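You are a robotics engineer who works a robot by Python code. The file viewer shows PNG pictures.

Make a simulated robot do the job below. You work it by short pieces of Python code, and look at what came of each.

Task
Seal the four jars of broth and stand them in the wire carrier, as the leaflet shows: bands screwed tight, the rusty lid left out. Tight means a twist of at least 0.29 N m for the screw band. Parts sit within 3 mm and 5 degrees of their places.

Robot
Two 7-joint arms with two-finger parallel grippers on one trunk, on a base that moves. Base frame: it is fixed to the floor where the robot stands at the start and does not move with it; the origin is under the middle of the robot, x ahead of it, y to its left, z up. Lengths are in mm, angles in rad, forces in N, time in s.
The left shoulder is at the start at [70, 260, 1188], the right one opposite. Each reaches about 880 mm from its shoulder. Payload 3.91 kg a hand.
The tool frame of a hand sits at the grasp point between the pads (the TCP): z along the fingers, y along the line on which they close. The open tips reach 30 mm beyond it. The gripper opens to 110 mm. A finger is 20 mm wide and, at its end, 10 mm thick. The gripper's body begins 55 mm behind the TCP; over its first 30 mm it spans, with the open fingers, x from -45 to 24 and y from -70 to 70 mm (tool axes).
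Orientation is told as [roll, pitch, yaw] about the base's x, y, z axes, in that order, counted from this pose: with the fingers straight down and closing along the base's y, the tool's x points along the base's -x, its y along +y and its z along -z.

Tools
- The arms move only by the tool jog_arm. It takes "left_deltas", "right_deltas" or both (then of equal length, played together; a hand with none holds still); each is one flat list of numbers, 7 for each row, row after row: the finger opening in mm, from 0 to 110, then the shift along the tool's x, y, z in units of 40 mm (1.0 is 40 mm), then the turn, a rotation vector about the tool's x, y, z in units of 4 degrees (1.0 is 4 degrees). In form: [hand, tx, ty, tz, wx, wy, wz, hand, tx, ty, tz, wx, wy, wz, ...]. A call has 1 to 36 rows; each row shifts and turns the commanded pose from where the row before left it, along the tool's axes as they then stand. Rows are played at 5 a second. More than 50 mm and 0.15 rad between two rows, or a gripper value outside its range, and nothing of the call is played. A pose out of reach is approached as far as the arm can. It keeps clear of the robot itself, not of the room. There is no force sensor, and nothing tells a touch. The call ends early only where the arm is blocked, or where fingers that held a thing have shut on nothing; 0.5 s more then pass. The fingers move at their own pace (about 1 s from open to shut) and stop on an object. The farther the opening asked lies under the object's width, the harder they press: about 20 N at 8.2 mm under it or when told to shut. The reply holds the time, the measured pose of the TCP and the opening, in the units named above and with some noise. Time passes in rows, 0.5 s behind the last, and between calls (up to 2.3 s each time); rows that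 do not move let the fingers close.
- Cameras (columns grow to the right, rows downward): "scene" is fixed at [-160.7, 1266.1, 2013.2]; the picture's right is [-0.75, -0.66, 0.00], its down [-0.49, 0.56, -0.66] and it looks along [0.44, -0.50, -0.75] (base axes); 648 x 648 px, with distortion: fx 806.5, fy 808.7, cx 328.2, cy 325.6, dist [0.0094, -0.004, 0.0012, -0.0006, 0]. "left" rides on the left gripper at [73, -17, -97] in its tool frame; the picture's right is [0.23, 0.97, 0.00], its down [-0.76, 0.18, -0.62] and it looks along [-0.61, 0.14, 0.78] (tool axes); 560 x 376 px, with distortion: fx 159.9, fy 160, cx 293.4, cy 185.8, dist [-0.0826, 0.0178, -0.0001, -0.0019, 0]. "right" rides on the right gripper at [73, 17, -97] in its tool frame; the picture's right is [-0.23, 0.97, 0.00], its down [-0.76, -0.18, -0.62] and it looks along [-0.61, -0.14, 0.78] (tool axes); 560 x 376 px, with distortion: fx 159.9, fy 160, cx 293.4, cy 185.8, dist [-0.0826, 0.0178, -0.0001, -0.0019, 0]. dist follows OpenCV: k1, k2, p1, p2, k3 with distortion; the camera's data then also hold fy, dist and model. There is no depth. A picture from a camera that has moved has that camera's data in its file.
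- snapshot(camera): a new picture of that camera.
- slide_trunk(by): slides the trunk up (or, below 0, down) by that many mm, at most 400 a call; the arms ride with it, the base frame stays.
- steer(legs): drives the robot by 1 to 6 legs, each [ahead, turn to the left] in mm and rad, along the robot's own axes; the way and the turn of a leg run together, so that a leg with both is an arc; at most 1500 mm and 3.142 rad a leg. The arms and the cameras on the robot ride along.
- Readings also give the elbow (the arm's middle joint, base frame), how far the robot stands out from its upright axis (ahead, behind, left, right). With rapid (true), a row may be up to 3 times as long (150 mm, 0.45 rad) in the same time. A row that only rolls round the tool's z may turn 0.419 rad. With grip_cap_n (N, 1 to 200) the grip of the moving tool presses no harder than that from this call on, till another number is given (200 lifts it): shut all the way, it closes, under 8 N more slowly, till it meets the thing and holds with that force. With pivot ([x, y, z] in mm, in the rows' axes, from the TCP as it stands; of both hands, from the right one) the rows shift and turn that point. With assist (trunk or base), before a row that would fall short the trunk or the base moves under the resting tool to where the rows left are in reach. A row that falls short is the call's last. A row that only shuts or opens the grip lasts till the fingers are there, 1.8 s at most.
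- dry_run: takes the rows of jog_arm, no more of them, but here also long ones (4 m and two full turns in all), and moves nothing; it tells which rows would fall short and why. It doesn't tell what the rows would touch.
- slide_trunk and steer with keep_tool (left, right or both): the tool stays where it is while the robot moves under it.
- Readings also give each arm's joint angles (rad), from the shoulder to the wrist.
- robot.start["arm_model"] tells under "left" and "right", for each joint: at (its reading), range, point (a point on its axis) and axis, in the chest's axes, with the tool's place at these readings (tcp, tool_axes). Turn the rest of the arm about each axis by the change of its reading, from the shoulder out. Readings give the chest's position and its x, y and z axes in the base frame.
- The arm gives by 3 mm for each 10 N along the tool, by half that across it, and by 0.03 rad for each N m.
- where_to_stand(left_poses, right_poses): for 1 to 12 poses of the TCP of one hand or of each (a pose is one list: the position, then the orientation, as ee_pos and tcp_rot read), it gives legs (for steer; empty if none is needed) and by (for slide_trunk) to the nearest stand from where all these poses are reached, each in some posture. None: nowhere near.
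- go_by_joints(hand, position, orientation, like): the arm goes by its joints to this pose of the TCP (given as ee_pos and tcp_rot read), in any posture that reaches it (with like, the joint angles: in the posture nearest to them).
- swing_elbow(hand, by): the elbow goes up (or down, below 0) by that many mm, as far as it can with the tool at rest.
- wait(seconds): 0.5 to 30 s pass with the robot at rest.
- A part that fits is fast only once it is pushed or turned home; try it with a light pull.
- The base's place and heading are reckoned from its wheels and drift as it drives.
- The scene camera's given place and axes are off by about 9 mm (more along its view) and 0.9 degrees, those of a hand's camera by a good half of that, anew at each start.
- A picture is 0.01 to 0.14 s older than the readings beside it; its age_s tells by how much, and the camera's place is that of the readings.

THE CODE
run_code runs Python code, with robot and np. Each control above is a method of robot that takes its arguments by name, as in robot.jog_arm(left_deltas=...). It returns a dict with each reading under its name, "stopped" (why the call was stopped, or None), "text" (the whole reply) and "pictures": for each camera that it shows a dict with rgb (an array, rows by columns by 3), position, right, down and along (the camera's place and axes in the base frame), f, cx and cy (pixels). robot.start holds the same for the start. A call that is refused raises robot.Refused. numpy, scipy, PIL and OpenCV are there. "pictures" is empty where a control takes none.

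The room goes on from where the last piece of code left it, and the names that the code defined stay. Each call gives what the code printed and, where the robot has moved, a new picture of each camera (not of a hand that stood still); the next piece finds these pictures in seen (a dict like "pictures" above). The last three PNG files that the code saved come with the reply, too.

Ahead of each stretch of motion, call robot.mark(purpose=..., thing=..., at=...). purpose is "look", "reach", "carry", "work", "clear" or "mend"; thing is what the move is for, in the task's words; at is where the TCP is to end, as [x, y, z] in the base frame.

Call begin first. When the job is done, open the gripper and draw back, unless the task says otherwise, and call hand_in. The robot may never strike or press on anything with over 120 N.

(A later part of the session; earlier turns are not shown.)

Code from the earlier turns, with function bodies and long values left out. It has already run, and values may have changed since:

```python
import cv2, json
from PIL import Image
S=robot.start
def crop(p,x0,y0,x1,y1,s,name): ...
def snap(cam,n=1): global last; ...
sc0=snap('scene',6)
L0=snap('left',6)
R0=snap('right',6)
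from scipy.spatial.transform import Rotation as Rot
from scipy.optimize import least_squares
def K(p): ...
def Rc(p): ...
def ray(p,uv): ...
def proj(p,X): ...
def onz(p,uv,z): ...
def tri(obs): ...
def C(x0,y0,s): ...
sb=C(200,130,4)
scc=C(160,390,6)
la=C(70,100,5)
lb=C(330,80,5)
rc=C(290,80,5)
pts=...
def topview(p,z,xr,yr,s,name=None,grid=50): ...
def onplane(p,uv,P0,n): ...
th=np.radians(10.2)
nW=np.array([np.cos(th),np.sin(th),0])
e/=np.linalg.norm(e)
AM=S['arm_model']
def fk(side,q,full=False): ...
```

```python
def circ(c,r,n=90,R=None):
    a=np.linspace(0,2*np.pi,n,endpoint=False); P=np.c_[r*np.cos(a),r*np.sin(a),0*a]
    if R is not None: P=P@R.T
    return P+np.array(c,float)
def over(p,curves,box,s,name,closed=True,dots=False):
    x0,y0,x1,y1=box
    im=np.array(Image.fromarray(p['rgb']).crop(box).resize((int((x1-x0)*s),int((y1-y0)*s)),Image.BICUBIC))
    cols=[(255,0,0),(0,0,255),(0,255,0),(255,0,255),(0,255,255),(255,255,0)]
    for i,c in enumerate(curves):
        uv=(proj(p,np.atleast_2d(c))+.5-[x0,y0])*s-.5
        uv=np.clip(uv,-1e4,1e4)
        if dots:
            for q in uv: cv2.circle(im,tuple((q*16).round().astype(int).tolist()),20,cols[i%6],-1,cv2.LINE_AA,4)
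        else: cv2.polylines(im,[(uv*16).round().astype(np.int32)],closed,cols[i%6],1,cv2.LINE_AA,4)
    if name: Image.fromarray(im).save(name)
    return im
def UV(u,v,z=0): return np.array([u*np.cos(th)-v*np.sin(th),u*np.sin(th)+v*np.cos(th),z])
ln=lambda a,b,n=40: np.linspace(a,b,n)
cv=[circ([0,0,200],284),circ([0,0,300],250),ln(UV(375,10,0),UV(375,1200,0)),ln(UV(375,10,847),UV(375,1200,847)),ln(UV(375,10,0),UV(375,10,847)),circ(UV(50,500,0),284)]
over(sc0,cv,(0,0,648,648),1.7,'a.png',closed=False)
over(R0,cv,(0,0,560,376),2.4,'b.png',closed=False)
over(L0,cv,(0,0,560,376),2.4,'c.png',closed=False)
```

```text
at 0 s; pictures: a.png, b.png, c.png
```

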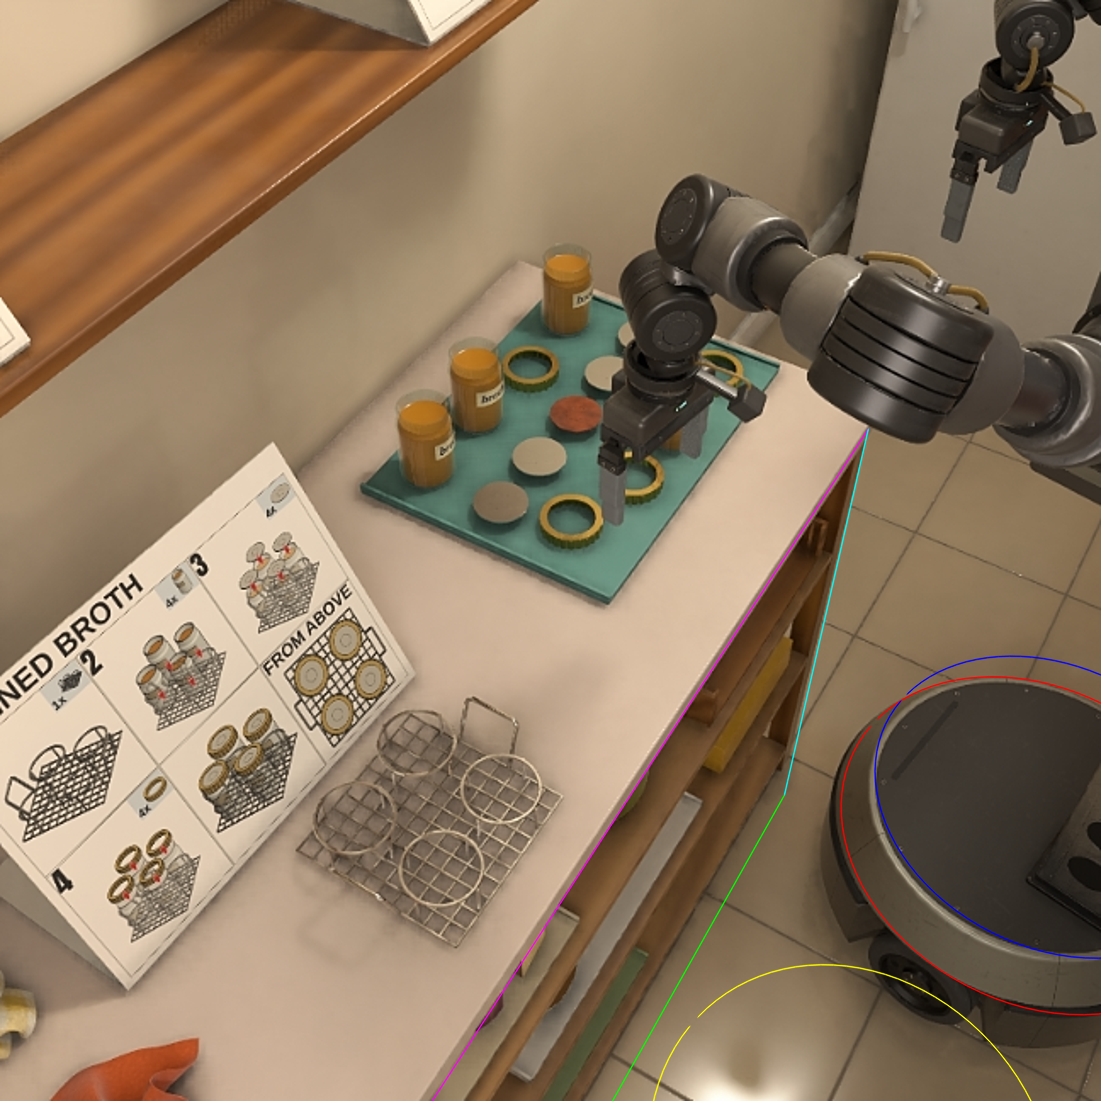

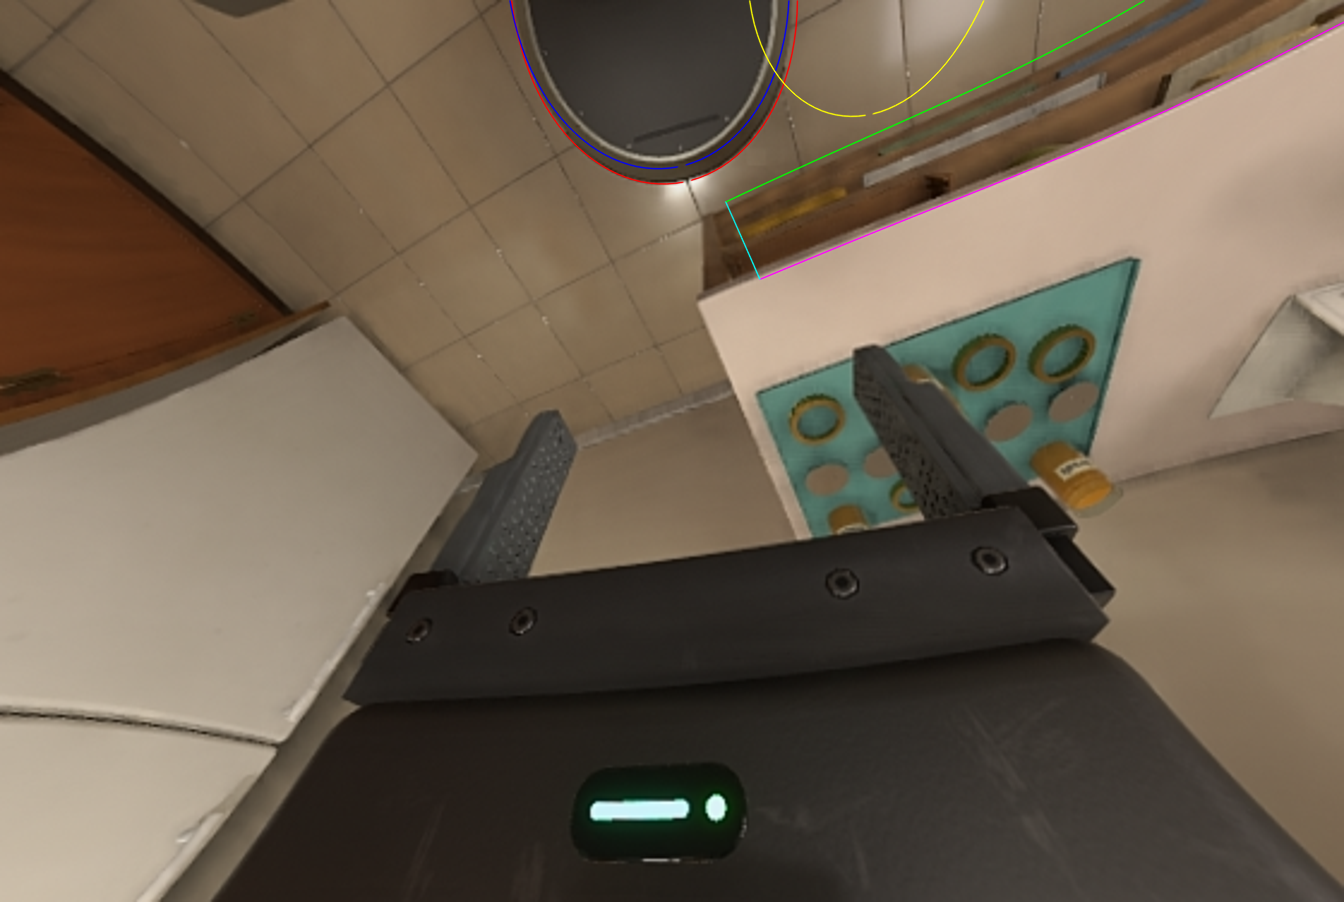

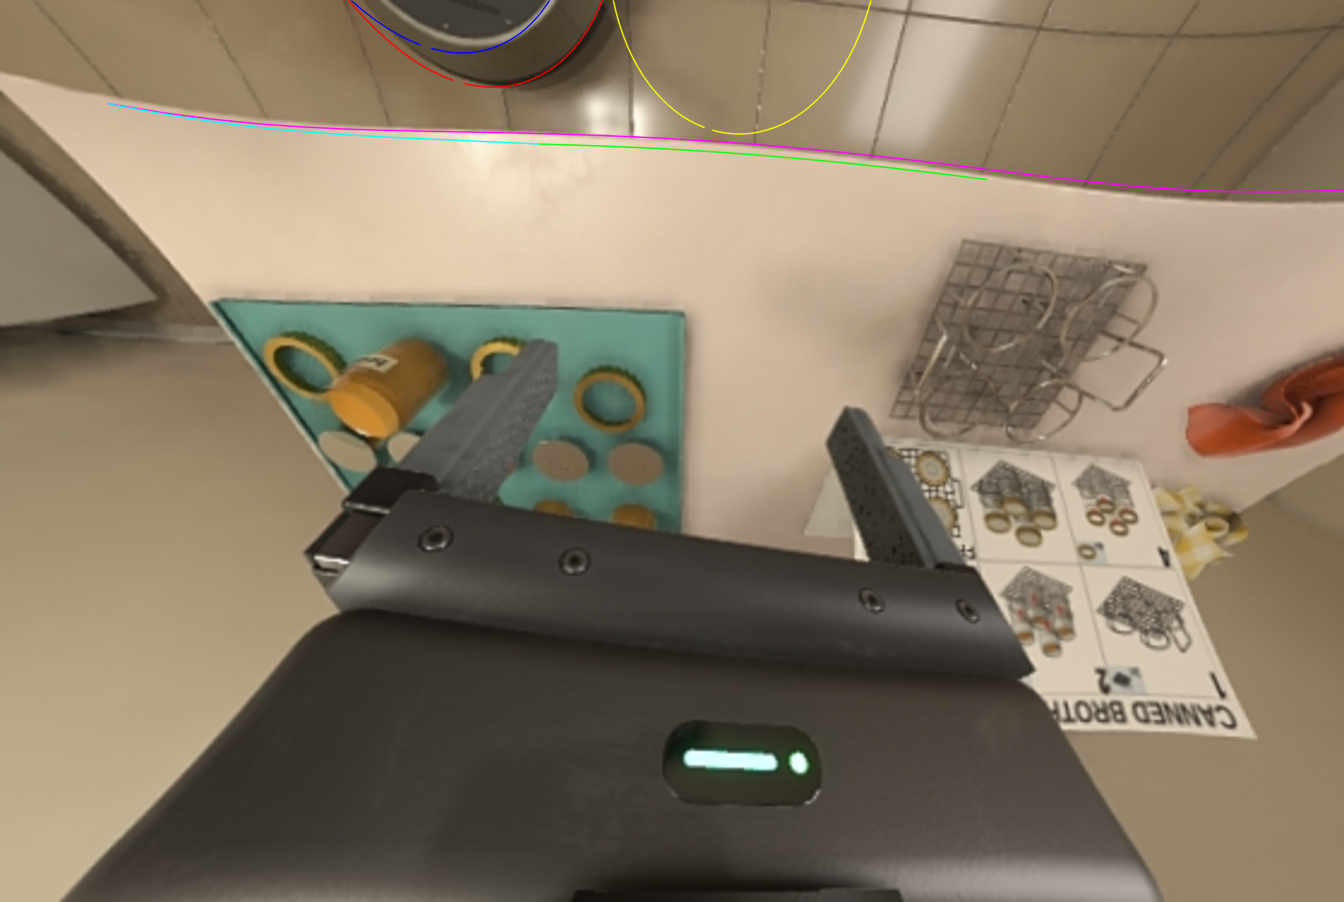

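```python
R0t=np.diag([-1.,1,-1])
def RPY(r,p,y): return Rot.from_euler('xyz',[r,p,y]).as_matrix()@R0t
def toRPY(R): return Rot.from_matrix(R@R0t.T).as_euler('xyz')
def Rz(a): return Rot.from_euler('z',a).as_matrix()
d2r=np.radians
def swivel(side,q):
    pos,Rt,P,A=fk(side,q,True); s=P[1]; w=P[5]; e=P[3]
    a=(w-s)/np.linalg.norm(w-s); up=np.array([0,0,1.])-a*a[2]; up/=np.linalg.norm(up)
    out=np.cross(up,a)*(1 if side=='left' else -1)
    ed=np.cross(a,A[3])
    return np.arctan2(ed@out,ed@up)
def ik(side,pos,R,sw,q0):
    def f(q):
        p,Rt=fk(side,q)
        return np.r_[(p-pos)/100,Rot.from_matrix(Rt@R.T).as_rotvec(),(swivel(side,q)-sw+np.pi)%(2*np.pi)-np.pi]
    r=least_squares(f,q0,method='lm',max_nfev=300); q=(r.x+np.pi)%(2*np.pi)-np.pi
    return q,np.abs(r.fun).max()
def margin(side,q):
    rg=np.array(AM[side]['range']); return np.minimum(q-rg[:,0],rg[:,1]-q)
for s in ('left','right'): print(s,np.degrees(swivel(s,AM[s]['at'])))
def table(side,u,v,z,yaw,pitch,stand,cz,sws=(0,20,40,60,80,100,130,160)):
    Rb=Rz(th+d2r(stand[2])); cb=UV(stand[0],stand[1],cz)
    pos=Rb.T@(UV(u,v,z)-cb); R=Rb.T@RPY(0,d2r(pitch),th+d2r(yaw)); q=np.array(AM[side]['at'])
    for sw in sws:
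        q,e=ik(side,pos,R,d2r(sw),q); print('   ',sw,q,'err %.2f'%e,'m %.2f'%margin(side,q)[:6].min())
st=(50,500,30)
for nm,a in dict(J3=(802,16,940,0),J1=(801,348,940,0),B3=(577,22,882,0),BL=(572,797,975,0),FR=(472,697,975,0)).items():
    print(nm); table('right',*a,0,st,1250)
```

```text
left 65.34310536838605
right 68.2717470691707
J3
    0 [-2.19  2.13  0.53 -0.3   0.91  1.55 -2.81] err 0.00 m -1.04
    20 [-2.32  2.21  0.85 -0.5   0.65  1.67 -3.13] err 0.13 m -1.16
    40 [-2.36  2.22  1.1  -0.54  0.77  1.7  -3.11] err 0.29 m -1.20
    60 [-2.38  2.24  1.34 -0.58  0.94  1.75 -3.05] err 0.43 m -1.23
    80 [-2.17  2.13  1.92  0.24  2.15  3.12 -1.85] err 0.22 m -1.12
    100 [-2.22  2.15  2.3   0.33  2.08 -2.84 -1.94] err 0.20 m -1.07
    130 [-2.34  2.22  2.93  0.6   1.8  -2.25 -1.84] err 0.20 m -1.19
    160 [-2.35  2.32 -2.84  0.7   1.   -1.87 -1.28] err 0.03 m -1.20
J1
    0 [ 2.01  0.42  2.95  1.37  0.    0.6  -3.07] err 0.00 m -0.39
    20 [ 2.    0.57 -3.01  1.35 -0.42  0.57  2.95] err 0.00 m -0.44
    40 [ 1.92  0.71 -2.64  1.28 -0.81  0.47  2.71] err 0.00 m -0.08
    60 [ 1.77  0.81 -2.22  1.19 -1.14  0.31  2.51] err 0.00 m 0.33
    80 [ 1.57  0.85 -1.76  1.09 -1.4   0.08  2.34] err 0.00 m 0.06
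    100 [ 1.37  0.83 -1.29  0.99 -1.61 -0.18  2.23] err 0.00 m -0.14
    130 [ 1.18  0.73 -0.66  0.81 -1.85 -0.64  2.13] err 0.00 m -0.38
    160 [ 1.14  0.6  -0.14  0.58 -2.06 -1.16  2.11] err 0.00 m -0.59
B3
    0 [-2.94  2.62  1.18 -1.45  0.    2.01  2.43] err 0.00 m -1.78
    20 [-2.8   2.63  1.45 -1.41  0.65  2.05  2.8 ] err 0.00 m -1.65
    40 [-2.64  2.59  1.69 -1.32  1.21  2.18  3.11] err 0.00 m -1.49
    60 [-2.48  2.53  1.92 -1.22  1.6   2.39 -3.  ] err 0.00 m -1.33
    80 [-2.32  2.47  2.14 -1.13  1.87  2.65 -2.94] err 0.00 m -1.17
    100 [-2.18  2.4   2.36 -1.06  2.08  2.93 -2.97] err 0.00 m -1.09
    130 [-2.01  2.25  2.73 -0.94  2.4  -2.95 -3.13] err 0.00 m -0.98
    160 [-1.96  2.07 -3.1  -0.82  2.79 -2.62  2.8 ] err 0.00 m -1.33
BL
    0 [ 2.02 -0.41 -2.95  1.25  0.    0.73 -2.17] err 0.00 m -0.38
    20 [ 1.97 -0.29 -2.64  1.22 -0.47  0.7  -2.47] err 0.00 m -0.08
    40 [ 1.86 -0.2  -2.34  1.13 -0.89  0.59 -2.76] err 0.00 m 0.20
    60 [ 1.73 -0.16 -2.04  1.   -1.23  0.4  -3.  ] err 0.00 m 0.24
    80 [ 1.61 -0.14 -1.73  0.86 -1.47  0.14  3.1 ] err 0.00 m -0.00
    100 [ 1.51 -0.16 -1.42  0.73 -1.63 -0.16  2.98] err 0.00 m -0.17
    130 [ 1.4  -0.21 -0.93  0.53 -1.79 -0.66  2.86] err 0.00 m -0.32
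    160 [ 1.35 -0.28 -0.43  0.34 -1.86 -1.19  2.78] err 0.00 m -0.40
FR
    0 [ 2.27 -0.4  -2.82  1.88  0.    0.32 -2.11] err 0.00 m -0.26
    20 [ 2.17 -0.21 -2.57  1.87 -0.37  0.31 -2.23] err 0.00 m -0.00
    40 [ 2.03 -0.06 -2.3   1.85 -0.73  0.26 -2.34] err 0.00 m 0.26
    60 [ 1.86  0.05 -2.02  1.82 -1.08  0.17 -2.44] err 0.00 m 0.39
    80 [ 1.66  0.11 -1.73  1.78 -1.41  0.05 -2.52] err 0.00 m 0.06
    100 [ 1.46  0.11 -1.43  1.73 -1.72 -0.09 -2.57] err 0.00 m -0.25
    130 [ 1.19 -0.   -0.98  1.63 -2.18 -0.35 -2.56] err 0.00 m -0.71
    160 [ 0.99 -0.22 -0.57  1.53 -2.71 -0.6  -2.37] err 0.00 m -1.24
at 0 s; pictures: none, as the robot has not moved
```

```python
def ikb(side,pos,R,q0,m=0.0,free7=True,wq=1e-3):
    rg=np.array(AM[side]['range']).copy(); rg[:,0]+=m; rg[:,1]-=m; rg[3,0]+=m
    if free7: rg[6]=[-9,9]
    q0=np.clip(q0,rg[:,0]+1e-3,rg[:,1]-1e-3)
    def f(q):
        p,Rt=fk(side,q)
        return np.r_[(p-pos)/100,cv2.Rodrigues(Rt@R.T)[0].ravel()*3,wq*(q-q0)]
    def J(q):
        p,Rt,P,A=fk(side,q,True)
        return np.r_[np.cross(A,p-P).T/100,A.T*3,wq*np.eye(7)]
    r=least_squares(f,q0,J,bounds=(rg[:,0],rg[:,1]),max_nfev=60)
    return r.x,np.abs(r.fun[:6]).max()
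def best(side,u,v,z,yaw,pitch,stand,cz):
    Rb=Rz(th+d2r(stand[2])); cb=UV(stand[0],stand[1],cz)
    pos=Rb.T@(UV(u,v,z)-cb); R=Rb.T@RPY(0,d2r(pitch),th+d2r(yaw))
    sg=1 if side=='left' else -1
    seeds=[np.array([1.8,.4,2.0*sg,1.4,1.1*-1,.3,-2*-sg]),np.array([.8,.6,1.0*sg,1.4,0,.3,0]),np.array([.8,.6,1.0*sg,1.4,0,.3,3])]
    for m in (.4,.3,.2,.1,.03):
        for q0 in seeds:
            q,e=ikb(side,pos,R,q0,m)
            if e<.005: return m,q
    return -1,q
# hold pose: camera up, approach azimuth az (counter frame), tilt t below horizontal => yaw=az+180, pitch=+(90-t)
def holdp(u,v,az,t=15,back=18,z=905): return (u-back*np.cos(d2r(az)),v-back*np.sin(d2r(az)),z+back*np.sin(d2r(t)),az+180,90-t)
print(RPY(0,d2r(75),np.pi))
PR=dict(J3=(802,16,940,-90,0),J3h=(802,16,1060,-90,0),L5=(686,13,882,-90,0),B4=(782,141,882,-90,0),B2=(572,242,882,-90,0),BL=(572,797,975,-90,0),BLh=(572,797,1060,-90,0),hBR=holdp(572,697,75))
PL=dict(hBL=holdp(572,797,-75),hFL=holdp(472,797,-40),hFR=holdp(472,697,0),BR=(572,697,975,0,0))
import time; t0=time.time()
for st,cz in [((50,500,30),1190),((50,470,30),1190),((50,470,35),1190),((50,470,30),1130),((50,450,40),1150)]:
    print(st,cz,{k:best('right',*a,st,cz)[0] for k,a in PR.items()},{k:best('left',*a,st,cz)[0] for k,a in PL.items()})
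print(time.time()-t0)
```

```text
[[ 0.26 -0.    0.97]
 [-0.   -1.   -0.  ]
 [ 0.97  0.   -0.26]]
(50, 500, 30) 1190 {'J3': 0.1, 'J3h': 0.3, 'L5': 0.4, 'B4': 0.2, 'B2': 0.2, 'BL': 0.2, 'BLh': 0.2, 'hBR': 0.4} {'hBL': 0.4, 'hFL': 0.4, 'hFR': 0.3, 'BR': -1}
(50, 470, 30) 1190 {'J3': 0.2, 'J3h': 0.3, 'L5': 0.4, 'B4': 0.2, 'B2': 0.2, 'BL': 0.1, 'BLh': 0.03, 'hBR': 0.4} {'hBL': 0.4, 'hFL': 0.4, 'hFR': 0.3, 'BR': -1}
(50, 470, 35) 1190 {'J3': 0.3, 'J3h': 0.4, 'L5': 0.4, 'B4': 0.3, 'B2': 0.2, 'BL': 0.2, 'BLh': 0.2, 'hBR': 0.4} {'hBL': 0.3, 'hFL': 0.4, 'hFR': 0.3, 'BR': -1}
(50, 470, 30) 1130 {'J3': 0.3, 'J3h': 0.2, 'L5': 0.4, 'B4': 0.1, 'B2': 0.1, 'BL': 0.03, 'BLh': 0.03, 'hBR': 0.4} {'hBL': 0.4, 'hFL': 0.4, 'hFR': 0.1, 'BR': -1}
(50, 450, 40) 1150 {'J3': 0.4, 'J3h': 0.3, 'L5': 0.4, 'B4': 0.4, 'B2': 0.1, 'BL': 0.3, 'BLh': 0.2, 'hBR': 0.3} {'hBL': 0.2, 'hFL': 0.4, 'hFR': 0.3, 'BR': -1}
5.44266152381897
at 0 s; pictures: none, as the robot has not moved
```

```python
def best(side,u,v,z,yaw,pitch,stand,cz):
    Rb=Rz(th+d2r(stand[2])); cb=UV(stand[0],stand[1],cz)
    pos=Rb.T@(UV(u,v,z)-cb); R=Rb.T@RPY(0,d2r(pitch),th+d2r(yaw))
    seeds=[np.array([1.8,.4,-2.0,1.4,-1.1,.3,a]) for a in (-2,2)]+[np.array([.8,.6,-1.0,1.4,0,.3,a]) for a in (-2,2)]
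    for m in (.4,.3,.25,.2,.15,.1,.03):
        for q0 in seeds:
            q,e=ikb(side,pos,R,q0,m)
            if e<.005: return m,q
    return -1,q
for st,cz in [((50,480,35),1190),((50,480,35),1230),((40,480,35),1190),((40,480,40),1190),((40,490,38),1210)]:
    print(st,cz,{k:best('right',*a,st,cz)[0] for k,a in PR.items()},{k:best('left',*a,st,cz)[0] for k,a in PL.items()})
st,cz=(45,480,37),1190
for k,a in PR.items(): print(k,best('right',*a,st,cz))
for k,a in PL.items(): print(k,best('left',*a,st,cz))
```

```text
(50, 480, 35) 1190 {'J3': 0.3, 'J3h': 0.4, 'L5': 0.4, 'B4': 0.3, 'B2': 0.2, 'BL': 0.3, 'BLh': 0.25, 'hBR': 0.4} {'hBL': 0.3, 'hFL': 0.4, 'hFR': 0.4, 'BR': -1}
(50, 480, 35) 1230 {'J3': 0.25, 'J3h': 0.4, 'L5': 0.4, 'B4': 0.3, 'B2': 0.25, 'BL': 0.3, 'BLh': 0.3, 'hBR': 0.4} {'hBL': 0.25, 'hFL': 0.4, 'hFR': 0.4, 'BR': -1}
(40, 480, 35) 1190 {'J3': 0.3, 'J3h': 0.3, 'L5': 0.4, 'B4': 0.25, 'B2': 0.25, 'BL': 0.3, 'BLh': 0.25, 'hBR': 0.4} {'hBL': 0.3, 'hFL': 0.4, 'hFR': 0.4, 'BR': -1}
(40, 480, 40) 1190 {'J3': 0.4, 'J3h': 0.4, 'L5': 0.4, 'B4': 0.4, 'B2': 0.2, 'BL': 0.3, 'BLh': 0.3, 'hBR': 0.3} {'hBL': 0.1, 'hFL': 0.4, 'hFR': 0.4, 'BR': -1}
(40, 490, 38) 1210 {'J3': 0.3, 'J3h': 0.4, 'L5': 0.4, 'B4': 0.3, 'B2': 0.25, 'BL': 0.3, 'BLh': 0.3, 'hBR': 0.4} {'hBL': 0.2, 'hFL': 0.4, 'hFR': 0.4, 'BR': -1}
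J3 (0.4, array([-0.73,  2.04, -0.41,  1.02, -0.54,  0.84, -2.46]))
J3h (0.4, array([-0.55,  2.16, -0.49,  0.94, -0.82,  1.02, -2.68]))
L5 (0.4, array([ 0.55,  1.8 , -1.09,  1.44, -1.07,  0.26, -2.73]))
B4 (0.3, array([-0.8 ,  2.01, -0.04,  1.35, -0.74,  0.47, -2.32]))
B2 (0.2, array([ 0.03,  1.68, -0.34,  2.3 , -1.27, -0.12,  4.48]))
BL (0.3, array([ 1.9 , -0.03, -2.13,  1.17, -1.17,  0.52, -1.29]))
BLh (0.3, array([ 2.08, -0.06, -2.2 ,  1.15, -1.17,  0.72, -1.3 ]))
hBR (0.4, array([ 1.1 ,  0.89, -1.9 ,  2.11,  0.51, -0.52, -2.11]))
hBL (0.3, array([ 1.32,  0.06, -1.92,  0.63, -0.07,  1.28, -2.01]))
hFL (0.4, array([ 1.09,  0.64, -1.59,  1.79, -0.12,  0.1 , -2.06]))
hFR (0.4, array([ 0.66,  0.23, -1.62,  2.08,  0.94, -0.93, -2.93]))
BR (-1, array([ 1.79, -0.37, -1.83,  0.93, -1.35,  0.36,  2.25]))
at 0 s; pictures: none, as the robot has not moved
```

```python
PL['BRh']=(572,697,1030,0,0)
for st in [(55,500,20),(55,520,20),(55,500,25),(55,520,25),(55,540,25),(55,520,28),(55,540,30)]:
  for cz in (1170,1220):
    print(st,cz,' '.join('%s %.2f'%(k,best('right',*a,st,cz)[0]) for k,a in PR.items()),'|',' '.join('%s %.2f'%(k,best('left',*a,st,cz)[0]) for k,a in PL.items()))
```

```text
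(55, 500, 20) 1170 J3 -1.00 J3h 0.10 L5 0.30 B4 0.25 B2 0.25 BL -1.00 BLh -1.00 hBR 0.40 | hBL 0.40 hFL 0.30 hFR 0.15 BR 0.30 BRh 0.30
(55, 500, 20) 1220 J3 -1.00 J3h -1.00 L5 0.30 B4 0.30 B2 0.30 BL -1.00 BLh -1.00 hBR 0.40 | hBL 0.40 hFL 0.40 hFR 0.25 BR 0.30 BRh 0.30
(55, 520, 20) 1170 J3 -1.00 J3h 0.10 L5 0.30 B4 0.25 B2 0.25 BL -1.00 BLh -1.00 hBR 0.40 | hBL 0.40 hFL 0.30 hFR 0.15 BR 0.25 BRh 0.25
(55, 520, 20) 1220 J3 -1.00 J3h 0.10 L5 0.30 B4 0.30 B2 0.30 BL -1.00 BLh -1.00 hBR 0.40 | hBL 0.40 hFL 0.40 hFR 0.30 BR 0.25 BRh 0.25
(55, 500, 25) 1170 J3 0.10 J3h 0.20 L5 0.40 B4 0.25 B2 0.25 BL 0.03 BLh 0.03 hBR 0.40 | hBL 0.40 hFL 0.40 hFR 0.20 BR 0.20 BRh 0.20
(55, 500, 25) 1220 J3 0.03 J3h 0.20 L5 0.30 B4 0.30 B2 0.30 BL 0.03 BLh 0.03 hBR 0.40 | hBL 0.40 hFL 0.40 hFR 0.30 BR 0.20 BRh 0.20
(55, 520, 25) 1170 J3 0.10 J3h 0.20 L5 0.40 B4 0.25 B2 0.30 BL 0.15 BLh 0.10 hBR 0.40 | hBL 0.40 hFL 0.40 hFR 0.20 BR 0.15 BRh 0.15
(55, 520, 25) 1220 J3 -1.00 J3h 0.20 L5 0.30 B4 0.30 B2 0.25 BL 0.15 BLh 0.15 hBR 0.40 | hBL 0.40 hFL 0.40 hFR 0.30 BR 0.15 BRh 0.15
(55, 540, 25) 1170 J3 0.03 J3h 0.20 L5 0.40 B4 0.25 B2 0.30 BL 0.20 BLh 0.20 hBR 0.40 | hBL 0.40 hFL 0.40 hFR 0.25 BR 0.10 BRh 0.10
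(55, 540, 25) 1220 J3 -1.00 J3h 0.20 L5 0.30 B4 0.30 B2 0.30 BL 0.20 BLh 0.20 hBR 0.40 | hBL 0.40 hFL 0.40 hFR 0.30 BR 0.10 BRh 0.10
(55, 520, 28) 1170 J3 0.15 J3h 0.25 L5 0.40 B4 0.20 B2 0.25 BL 0.25 BLh 0.20 hBR 0.40 | hBL 0.40 hFL 0.40 hFR 0.25 BR 0.03 BRh 0.03
(55, 520, 28) 1220 J3 0.03 J3h 0.30 L5 0.40 B4 0.30 B2 0.30 BL 0.25 BLh 0.20 hBR 0.40 | hBL 0.40 hFL 0.40 hFR 0.30 BR 0.03 BRh 0.03
(55, 540, 30) 1170 J3 0.20 J3h 0.30 L5 0.40 B4 0.25 B2 0.25 BL 0.30 BLh 0.30 hBR 0.30 | hBL 0.40 hFL 0.40 hFR 0.30 BR -1.00 BRh -1.00
(55, 540, 30) 1220 J3 0.03 J3h 0.30 L5 0.40 B4 0.30 B2 0.30 BL 0.30 BLh 0.30 hBR 0.40 | hBL 0.40 hFL 0.40 hFR 0.40 BR -1.00 BRh -1.00
at 0 s; pictures: none, as the robot has not moved
```

```python
def P6(u,v,z,yaw,pitch): return list(map(float,np.r_[UV(u,v,z),toRPY(RPY(0,d2r(pitch),th+d2r(yaw)))]))
def endof(legs,x=0,y=0,h=0):
    for a,t in legs:
        if abs(t)<1e-6: x+=a*np.cos(h); y+=a*np.sin(h)
        else: r=a/t; x+=r*(np.sin(h+t)-np.sin(h)); y-=r*(np.cos(h+t)-np.cos(h)); h+=t
    return np.array([x*np.cos(th)+y*np.sin(th),-x*np.sin(th)+y*np.cos(th),np.degrees(h-th)])
for l,r in [(PL.keys(),PR.keys()),(PL.keys(),['B4','B2','BL','BLh','hBR','L5']),(['hBL','hFL','hFR'],PR.keys())]:
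    try:
        o=robot.where_to_stand(left_poses=[P6(*PL[k]) for k in l],right_poses=[P6(*PR[k]) for k in r]); print(o['text']); print({k:v for k,v in o.items() if k not in('text','pictures')})
        if o.get('legs'): print(endof(o['legs']))
    except Exception as e: print('E',e)
```

```text
legs: None
by: None
{'stopped': None, 'legs': None, 'by': None}
legs: None
by: None
{'stopped': None, 'legs': None, 'by': None}
legs: None
by: None
{'stopped': None, 'legs': None, 'by': None}
at 0 s; pictures: scene
```

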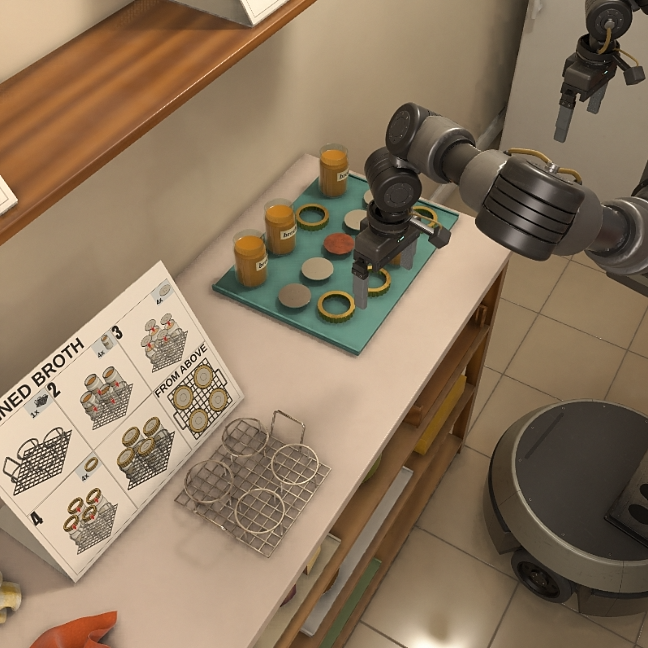

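```python
def pose_of(r,side): return np.array(r[side+'_ee_pos'],float),RPY(*r[side+'_tcp_rot'])
def rows_from(p,R,poses):
    out=[]
    for (p2,R2,g) in poses:
        t=R.T@(p2-p)/40; w=Rot.from_matrix(R.T@R2).as_rotvec()/d2r(4)
        out+= [float(g),*map(float,t),*map(float,w)]; p,R=p2,R2
    return out
def asif(a,st):
    u,v,z,yaw,pitch=a; Rb=Rz(th+d2r(st[2])); cb=UV(st[0],st[1],0)
    return Rb.T@(UV(u,v,z)-cb),Rb.T@RPY(0,d2r(pitch),th+d2r(yaw)),110
for st in [(55,520,25),(45,480,35),(50,500,30)]:
    seq=[(801,348,1060,-90,0),(801,348,940,-90,0),(801,348,1060,-90,0),(572,797,1060,-90,0),(572,797,940,-90,0),(572,797,1060,-90,0),(802,16,1060,-90,0),(802,16,940,-90,0),(802,16,1060,-90,0),(472,697,1060,-90,0),(472,697,940,-90,0)]
    o=robot.dry_run(right_deltas=rows_from(*pose_of(S,'right'),[asif(a,st) for a in seq])); print(st,o['text'])
print({k:v for k,v in o.items() if k not in('text','pictures')})
```

```text
(55, 520, 25) right hand would fall short: row 7, 8, 9, 10 (row 7: joint 3, 5 at its end (1 is at the shoulder); short by 119.0 mm and 0.0 rad; another posture of the arm reaches the last pose; with assist the robot looks for a place from which the rows are in reach)
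(45, 480, 35) right hand would fall short: row 7, 8, 9, 10 (row 7: joint 3, 5 at its end (1 is at the shoulder); short by 265.0 mm and 0.0 rad; another posture of the arm reaches the last pose; with assist the robot looks for a place from which the rows are in reach)
(50, 500, 30) right hand would fall short: row 7, 8, 9, 10 (row 7: joint 3, 5 at its end (1 is at the shoulder); short by 203.0 mm and 0.0 rad; another posture of the arm reaches the last pose; with assist the robot looks for a place from which the rows are in reach)
{'stopped': None, 'right hand would fall short': 'row 7, 8, 9, 10 (row 7: joint 3, 5 at its end (1 is at the shoulder); short by 203.0 mm and 0.0 rad; another posture of the arm reaches the last pose; with assist the robot looks for a place from which the rows are in reach)'}
at 0 s; pictures: scene
```

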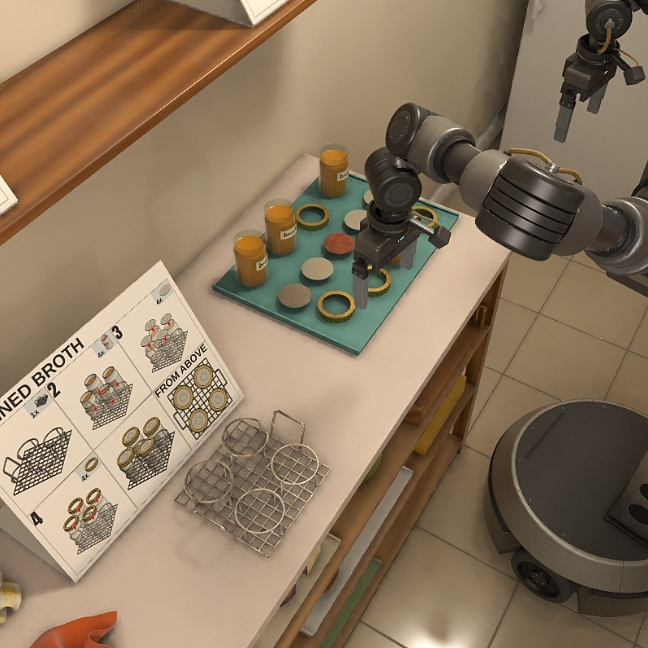

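```python
def dr(side,seq,st,cz):
    o=robot.dry_run(**{side+'_deltas':rows_from(*pose_of(S,side),[asif((a[0],a[1],a[2]-(cz-1187),a[3],a[4]),st) for a in seq])}); return o['text'][:170]
Y=-100
def pp(a,zs,y=Y,l=0): return [(a[0],a[1],z,y,l) for z in zs]
BL,BR,FL,FR=(572,797),(572,697),(472,797),(472,697)
for st in [(55,520,25),(55,540,25)]:
  for cz in (1230,1280,1330):
    s1=[(700,300,1050,-120,10)]+pp((802,16),(1010,935,1060),-205,30)+pp(BL,(1060,935,1010),-130,30)+pp((801,348),(1010,940,1000))+pp(BR,(1010,940))
    s2=pp((620,300),(1000,))+pp((686,13),(930,882,930))+pp((572,600),(1010,))+pp(BL,(1010,975,1010))+pp((572,600),(1010,))+pp((782,141),(930,882,930))+pp((572,600),(1010,))+pp(FL,(1010,975))
    s3=pp((620,300),(1000,))+pp((577,22),(930,882,930))+pp((572,600),(1010,))+pp(BL,(1010,975,1010))+pp((801,237),(1010,940,1060))+pp(FR,(1060,940))
    print(st,cz); 
    for s in (s1,s2,s3): print('   ',dr('right',s,st,cz))
```

```text
(55, 520, 25) 1230
    every row is in reach
    every row is in reach
    right hand would fall short: row 2, 3, 4, 5 (row 2: joint 3, 5 at its end (1 is at the shoulder); short by 149.0 mm and 0.0 rad; another posture of the arm reaches the la
(55, 520, 25) 1280
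    every row is in reach
    every row is in reach
    every row is in reach
(55, 520, 25) 1330
    every row is in reach
    every row is in reach
    every row is in reach
(55, 540, 25) 1230
    every row is in reach
    every row is in reach
    right hand would fall short: row 2, 3, 4, 5 (row 2: joint 3, 5 at its end (1 is at the shoulder); short by 172.0 mm and 0.0 rad; another posture of the arm reaches the la
(55, 540, 25) 1280
    every row is in reach
    every row is in reach
    every row is in reach
(55, 540, 25) 1330
    every row is in reach
    every row is in reach
    every row is in reach
at 0 s; pictures: scene
```

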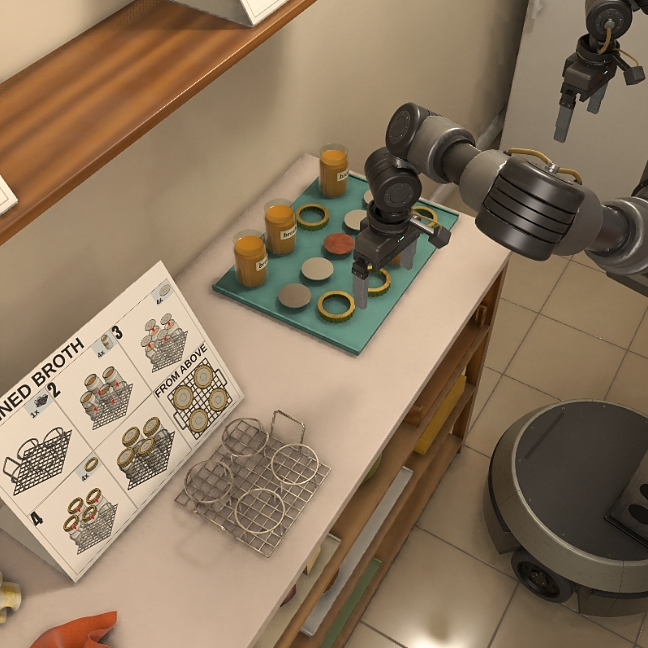

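```python
for st in [(55,530,25),(50,520,24),(45,540,26)]:
  for cz in (1280,1310):
    print(st,cz)
    up=lambda a,dz:(a[0],a[1],a[2]+dz,a[3],a[4])
    s1=[(350,1050,1100,70,40),holdp(572,797,-75,back=100),holdp(572,797,-75),holdp(572,797,-75,back=100),holdp(472,797,-45,back=100),holdp(472,797,-45),holdp(472,797,-45,back=100),holdp(472,697,-10,back=100),holdp(472,697,-10)]
    print('   ',dr('left',s1,st,cz))
    s2=s1+[holdp(472,697,-10,back=100),(400,750,1020,130,40),(572,697,1020,90,0),(572,697,975,90,0)]
    print('   ',dr('left',s2,st,cz))
    s3=[(300,900,1080,40,0),(400,750,1020,60,0),(572,697,1020,20,0),(572,697,975,20,0)]
    print('   ',dr('left',s3,st,cz))
    s4=pp(BR,(1010,975,1020))+[(560,600,1000,-105,40),holdp(572,697,75,back=100),holdp(572,697,75)]
    print('   ',dr('right',s4,st,cz))
    print('   ',dr('right',pp(BL,(1060,975,940))+pp((782,141),(930,882)),st,cz))
```

```text
(55, 530, 25) 1280
    left hand would fall short: row 2, 3, 4, 5, 6, 7, 8, 9 (row 2: joint 1, 7 at its end (1 is at the shoulder); short by 285.0 mm and 0.803 rad; another posture of the arm r
    left hand would fall short: row 2, 3, 4, 5, 6, 7, 8, 9, 10, 11, 12, 13 (row 2: joint 1, 7 at its end (1 is at the shoulder); short by 285.0 mm and 0.803 rad; another post
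    left hand would fall short: row 1, 2, 3, 4 (row 1: joint 2, 7 at its end (1 is at the shoulder); short by 135.0 mm and 0.105 rad; another posture of the arm reaches the l
    every row is in reach
    every row is in reach
(55, 530, 25) 1310
    left hand would fall short: row 2, 3, 4, 5, 6, 7, 8, 9 (row 2: joint 1, 7 at its end (1 is at the shoulder); short by 301.0 mm and 0.855 rad; another posture of the arm r
    left hand would fall short: row 2, 3, 4, 5, 6, 7, 8, 9, 10, 11, 12, 13 (row 2: joint 1, 7 at its end (1 is at the shoulder); short by 301.0 mm and 0.855 rad; another post
    left hand would fall short: row 1, 2, 3, 4 (row 1: joint 2, 7 at its end (1 is at the shoulder); short by 141.0 mm and 0.105 rad; another posture of the arm reaches the l
    every row is in reach
    every row is in reach
(50, 520, 24) 1280
    left hand would fall short: row 2, 3, 4, 5, 6, 7, 8, 9 (row 2: joint 1, 7 at its end (1 is at the shoulder); short by 278.0 mm and 0.785 rad; another posture of the arm r
    left hand would fall short: row 2, 3, 4, 5, 6, 7, 8, 9, 10, 11, 12, 13 (row 2: joint 1, 7 at its end (1 is at the shoulder); short by 278.0 mm and 0.785 rad; another post
    left hand would fall short: row 1, 2, 3, 4 (row 1: joint 2, 7 at its end (1 is at the shoulder); short by 126.0 mm and 0.122 rad; another posture of the arm reaches the l
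    every row is in reach
    every row is in reach
(50, 520, 24) 1310
    left hand would fall short: row 2, 3, 4, 5, 6, 7, 8, 9 (row 2: joint 1, 7 at its end (1 is at the shoulder); short by 295.0 mm and 0.838 rad; another posture of the arm r
    left hand would fall short: row 2, 3, 4, 5, 6, 7, 8, 9, 10, 11, 12, 13 (row 2: joint 1, 7 at its end (1 is at the shoulder); short by 295.0 mm and 0.838 rad; another post
    left hand would fall short: row 1, 2, 3, 4 (row 1: joint 2, 7 at its end (1 is at the shoulder); short by 131.0 mm and 0.14 rad; another posture of the arm reaches the la
    every row is in reach
    every row is in reach
(45, 540, 26) 1280
    left hand would fall short: row 2, 3, 4, 5, 6, 7, 8, 9 (row 2: joint 1, 7 at its end (1 is at the shoulder); short by 293.0 mm and 0.82 rad; another posture of the arm re
    left hand would fall short: row 2, 3, 4, 5, 6, 7, 8, 9, 10, 11, 12, 13 (row 2: joint 1, 7 at its end (1 is at the shoulder); short by 293.0 mm and 0.82 rad; another postu
    left hand would fall short: row 1, 2, 3, 4 (row 1: joint 2, 7 at its end (1 is at the shoulder); short by 150.0 mm and 0.122 rad; another posture of the arm reaches the l
    every row is in reach
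    every row is in reach
(45, 540, 26) 1310
    left hand would fall short: row 1, 2, 3, 4, 5, 6, 7, 8, 9 (row 1: joint 1, 7 at its end (1 is at the shoulder); short by 7.0 mm and 0.035 rad; another posture of the arm 
    left hand would fall short: row 1, 2, 3, 4, 5, 6, 7, 8, 9, 10, 11, 12, 13 (row 1: joint 1, 7 at its end (1 is at the shoulder); short by 7.0 mm and 0.035 rad; the last po
    left hand would fall short: row 1, 2, 3, 4 (row 1: joint 2, 7 at its end (1 is at the shoulder); short by 155.0 mm and 0.122 rad; another posture of the arm reaches the l
    every row is in reach
    every row is in reach
at 0 s; pictures: scene
```

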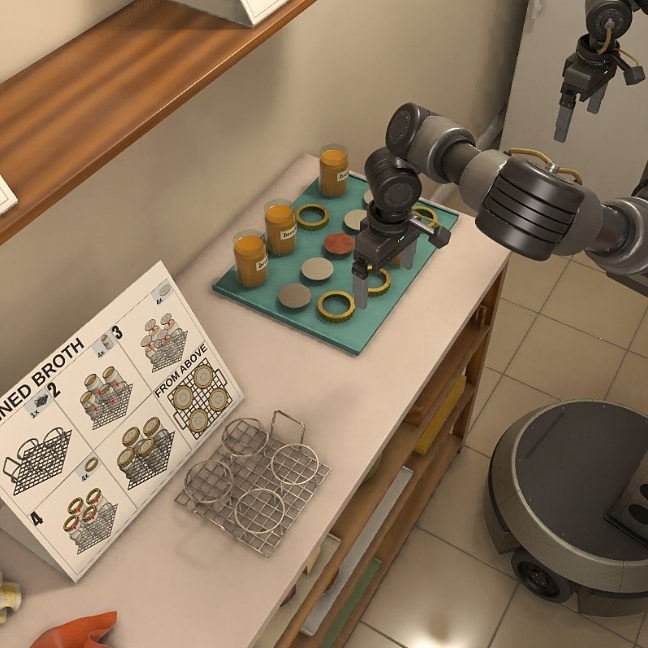

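```python
for st in [(55,530,25),(50,520,24)]:
  for cz in (1280,1310):
    print(st,cz,' '.join('%s %.2f'%(k,best('right',*a,st,cz)[0]) for k,a in PR.items()),'|',' '.join('%s %.2f'%(k,best('left',*a,st,cz)[0]) for k,a in PL.items()))
    s1=[(220,1100,1080,-70,0),(280,1050,1000,-160,30),(380,980,980,-220,60),holdp(572,797,-75,back=100),holdp(572,797,-75),holdp(572,797,-75,back=100),holdp(472,797,-45,back=100),holdp(472,797,-45),holdp(472,797,-45,back=100),holdp(472,697,-10,back=100),holdp(472,697,-10)]
    print('   ',dr('left',s1,st,cz))
    s2=s1+[holdp(472,697,-10,back=100),(400,750,1020,-130,40),(572,697,1020,-50,0),(572,697,975,-50,0)]
    print('   ',dr('left',s2,st,cz))
```

```text
(55, 530, 25) 1280 J3 -1.00 J3h 0.10 L5 0.40 B4 0.40 B2 0.40 BL 0.20 BLh 0.20 hBR 0.40 | hBL 0.40 hFL 0.40 hFR 0.40 BR 0.15 BRh 0.15
    left hand would fall short: row 3, 4, 5, 6, 7, 8, 9, 10, 11 (row 3: joint 1 at its end (1 is at the shoulder); short by 17.0 mm and 0.14 rad; another posture of the arm r
    left hand would fall short: row 3, 4, 5, 6, 7, 8, 9, 10, 11, 12, 13, 14, 15 (row 3: joint 1 at its end (1 is at the shoulder); short by 17.0 mm and 0.14 rad; another post
(55, 530, 25) 1310 J3 -1.00 J3h 0.03 L5 0.40 B4 0.40 B2 0.40 BL 0.15 BLh 0.20 hBR 0.40 | hBL 0.40 hFL 0.40 hFR 0.40 BR 0.10 BRh 0.15
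    left hand would fall short: row 3, 4, 5, 6, 7, 8, 9, 10, 11 (row 3: joint 1 at its end (1 is at the shoulder); short by 50.0 mm and 0.454 rad; another posture of the arm 
    left hand would fall short: row 3, 4, 5, 6, 7, 8, 9, 10, 11, 12, 13, 14, 15 (row 3: joint 1 at its end (1 is at the shoulder); short by 50.0 mm and 0.454 rad; another pos
(50, 520, 24) 1280 J3 -1.00 J3h 0.03 L5 0.40 B4 0.40 B2 0.40 BL 0.10 BLh 0.10 hBR 0.40 | hBL 0.40 hFL 0.40 hFR 0.40 BR 0.15 BRh 0.15
    left hand would fall short: row 3, 4, 5, 6, 7, 8, 9, 10, 11 (row 3: joint 1 at its end (1 is at the shoulder); short by 15.0 mm and 0.14 rad; another posture of the arm r
    left hand would fall short: row 3, 4, 5, 6, 7, 8, 9, 10, 11, 12, 13, 14, 15 (row 3: joint 1 at its end (1 is at the shoulder); short by 15.0 mm and 0.14 rad; another post
(50, 520, 24) 1310 J3 -1.00 J3h -1.00 L5 0.40 B4 0.30 B2 0.40 BL 0.10 BLh 0.10 hBR 0.40 | hBL 0.40 hFL 0.40 hFR 0.40 BR 0.15 BRh 0.15
    left hand would fall short: row 3, 4, 5, 6, 7, 8, 9, 10, 11 (row 3: joint 1 at its end (1 is at the shoulder); short by 44.0 mm and 0.419 rad; another posture of the arm 
    left hand would fall short: row 3, 4, 5, 6, 7, 8, 9, 10, 11, 12, 13, 14, 15 (row 3: joint 1 at its end (1 is at the shoulder); short by 44.0 mm and 0.419 rad; another pos
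at 0 s; pictures: scene
```

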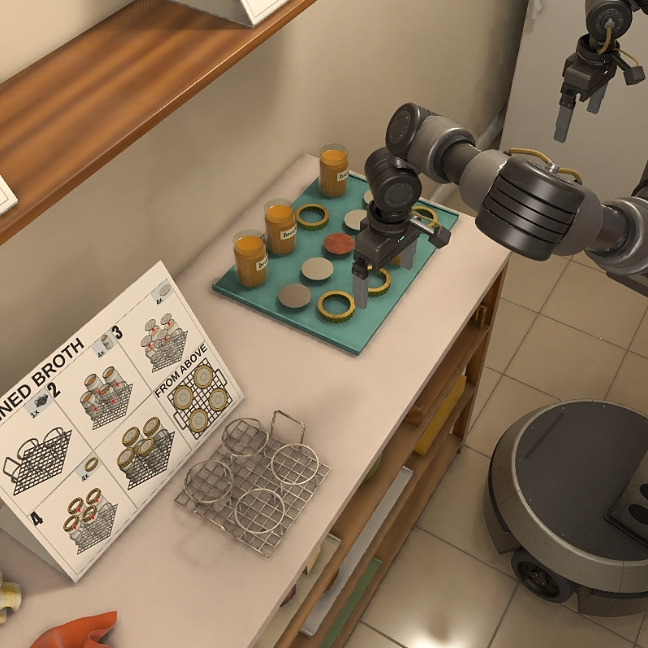

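```python
robot.mark(purpose="reach",thing="the stand between the tray of jars and the wire carrier",at=list(map(float,UV(331,687,1190))))
r=robot.steer(legs=[[0,0.65]]); print(r['text'])
```

```text
time_s: 2.3
left_ee_pos: [-9.1, 632.0, 1102.1]
left_tcp_rot: [0.001, 0.003, 0.648]
left_opening: 110.1
left_joint angles: [-0.168, 2.192, 0.188, 2.033, -1.255, 0.534, 2.234]
left_elbow: [-231.4, 532.9, 1404.5]
right_ee_pos: [237.1, 211.4, 1188.6]
right_tcp_rot: [-0.001, 0.001, 0.648]
right_opening: 109.8
right_joint angles: [2.302, -0.017, -1.372, 1.951, -1.407, 0.735, -2.602]
right_elbow: [410.9, 33.2, 1443.2]
trunk travel left (down, up): [-698.0, 242.0]
robot x, y, heading: [-0.7, 0.4, 0.647]
stands out: [430.0, 284.0, 647.0, 323.0]
chest position: [-0.0, -0.4, 1186.6]
chest axes: [[0.7965, 0.6047, -0.0005], [-0.6047, 0.7965, 0.0002], [0.0005, 0.0002, 1.0]]
at 2 s; pictures: scene, right, left
```

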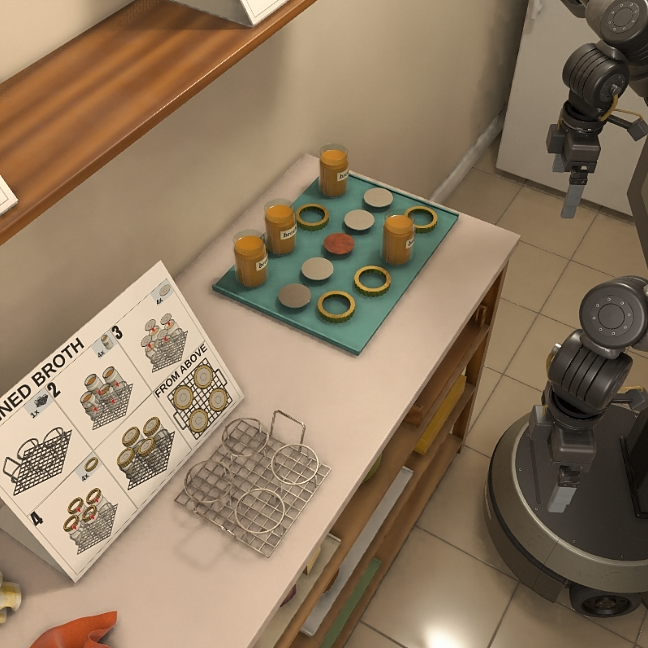

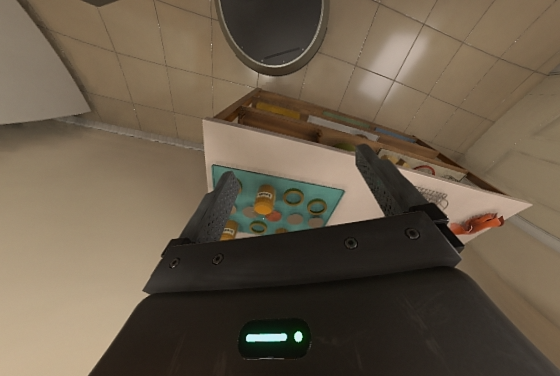

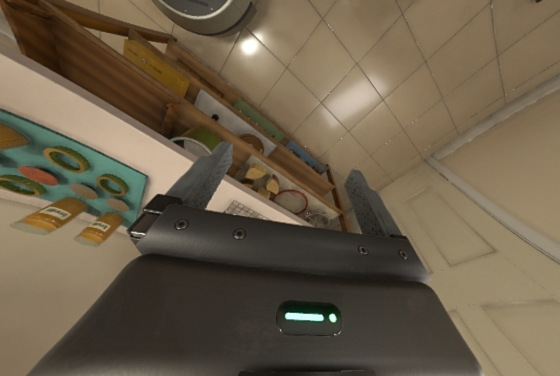

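```python
r1=r; sc1=snap('scene',10); L1=snap('left',4); R1=snap('right',4)
topview(L1,0,(-2000,800),(-600,2400),.35,'a.png',200)
crop(sc1,210,135,470,365,4.5,'b.png')
crop(L1,0,100,160,260,6,'c.png')
```

```text
at 2 s; pictures: a.png, b.png, c.png
```

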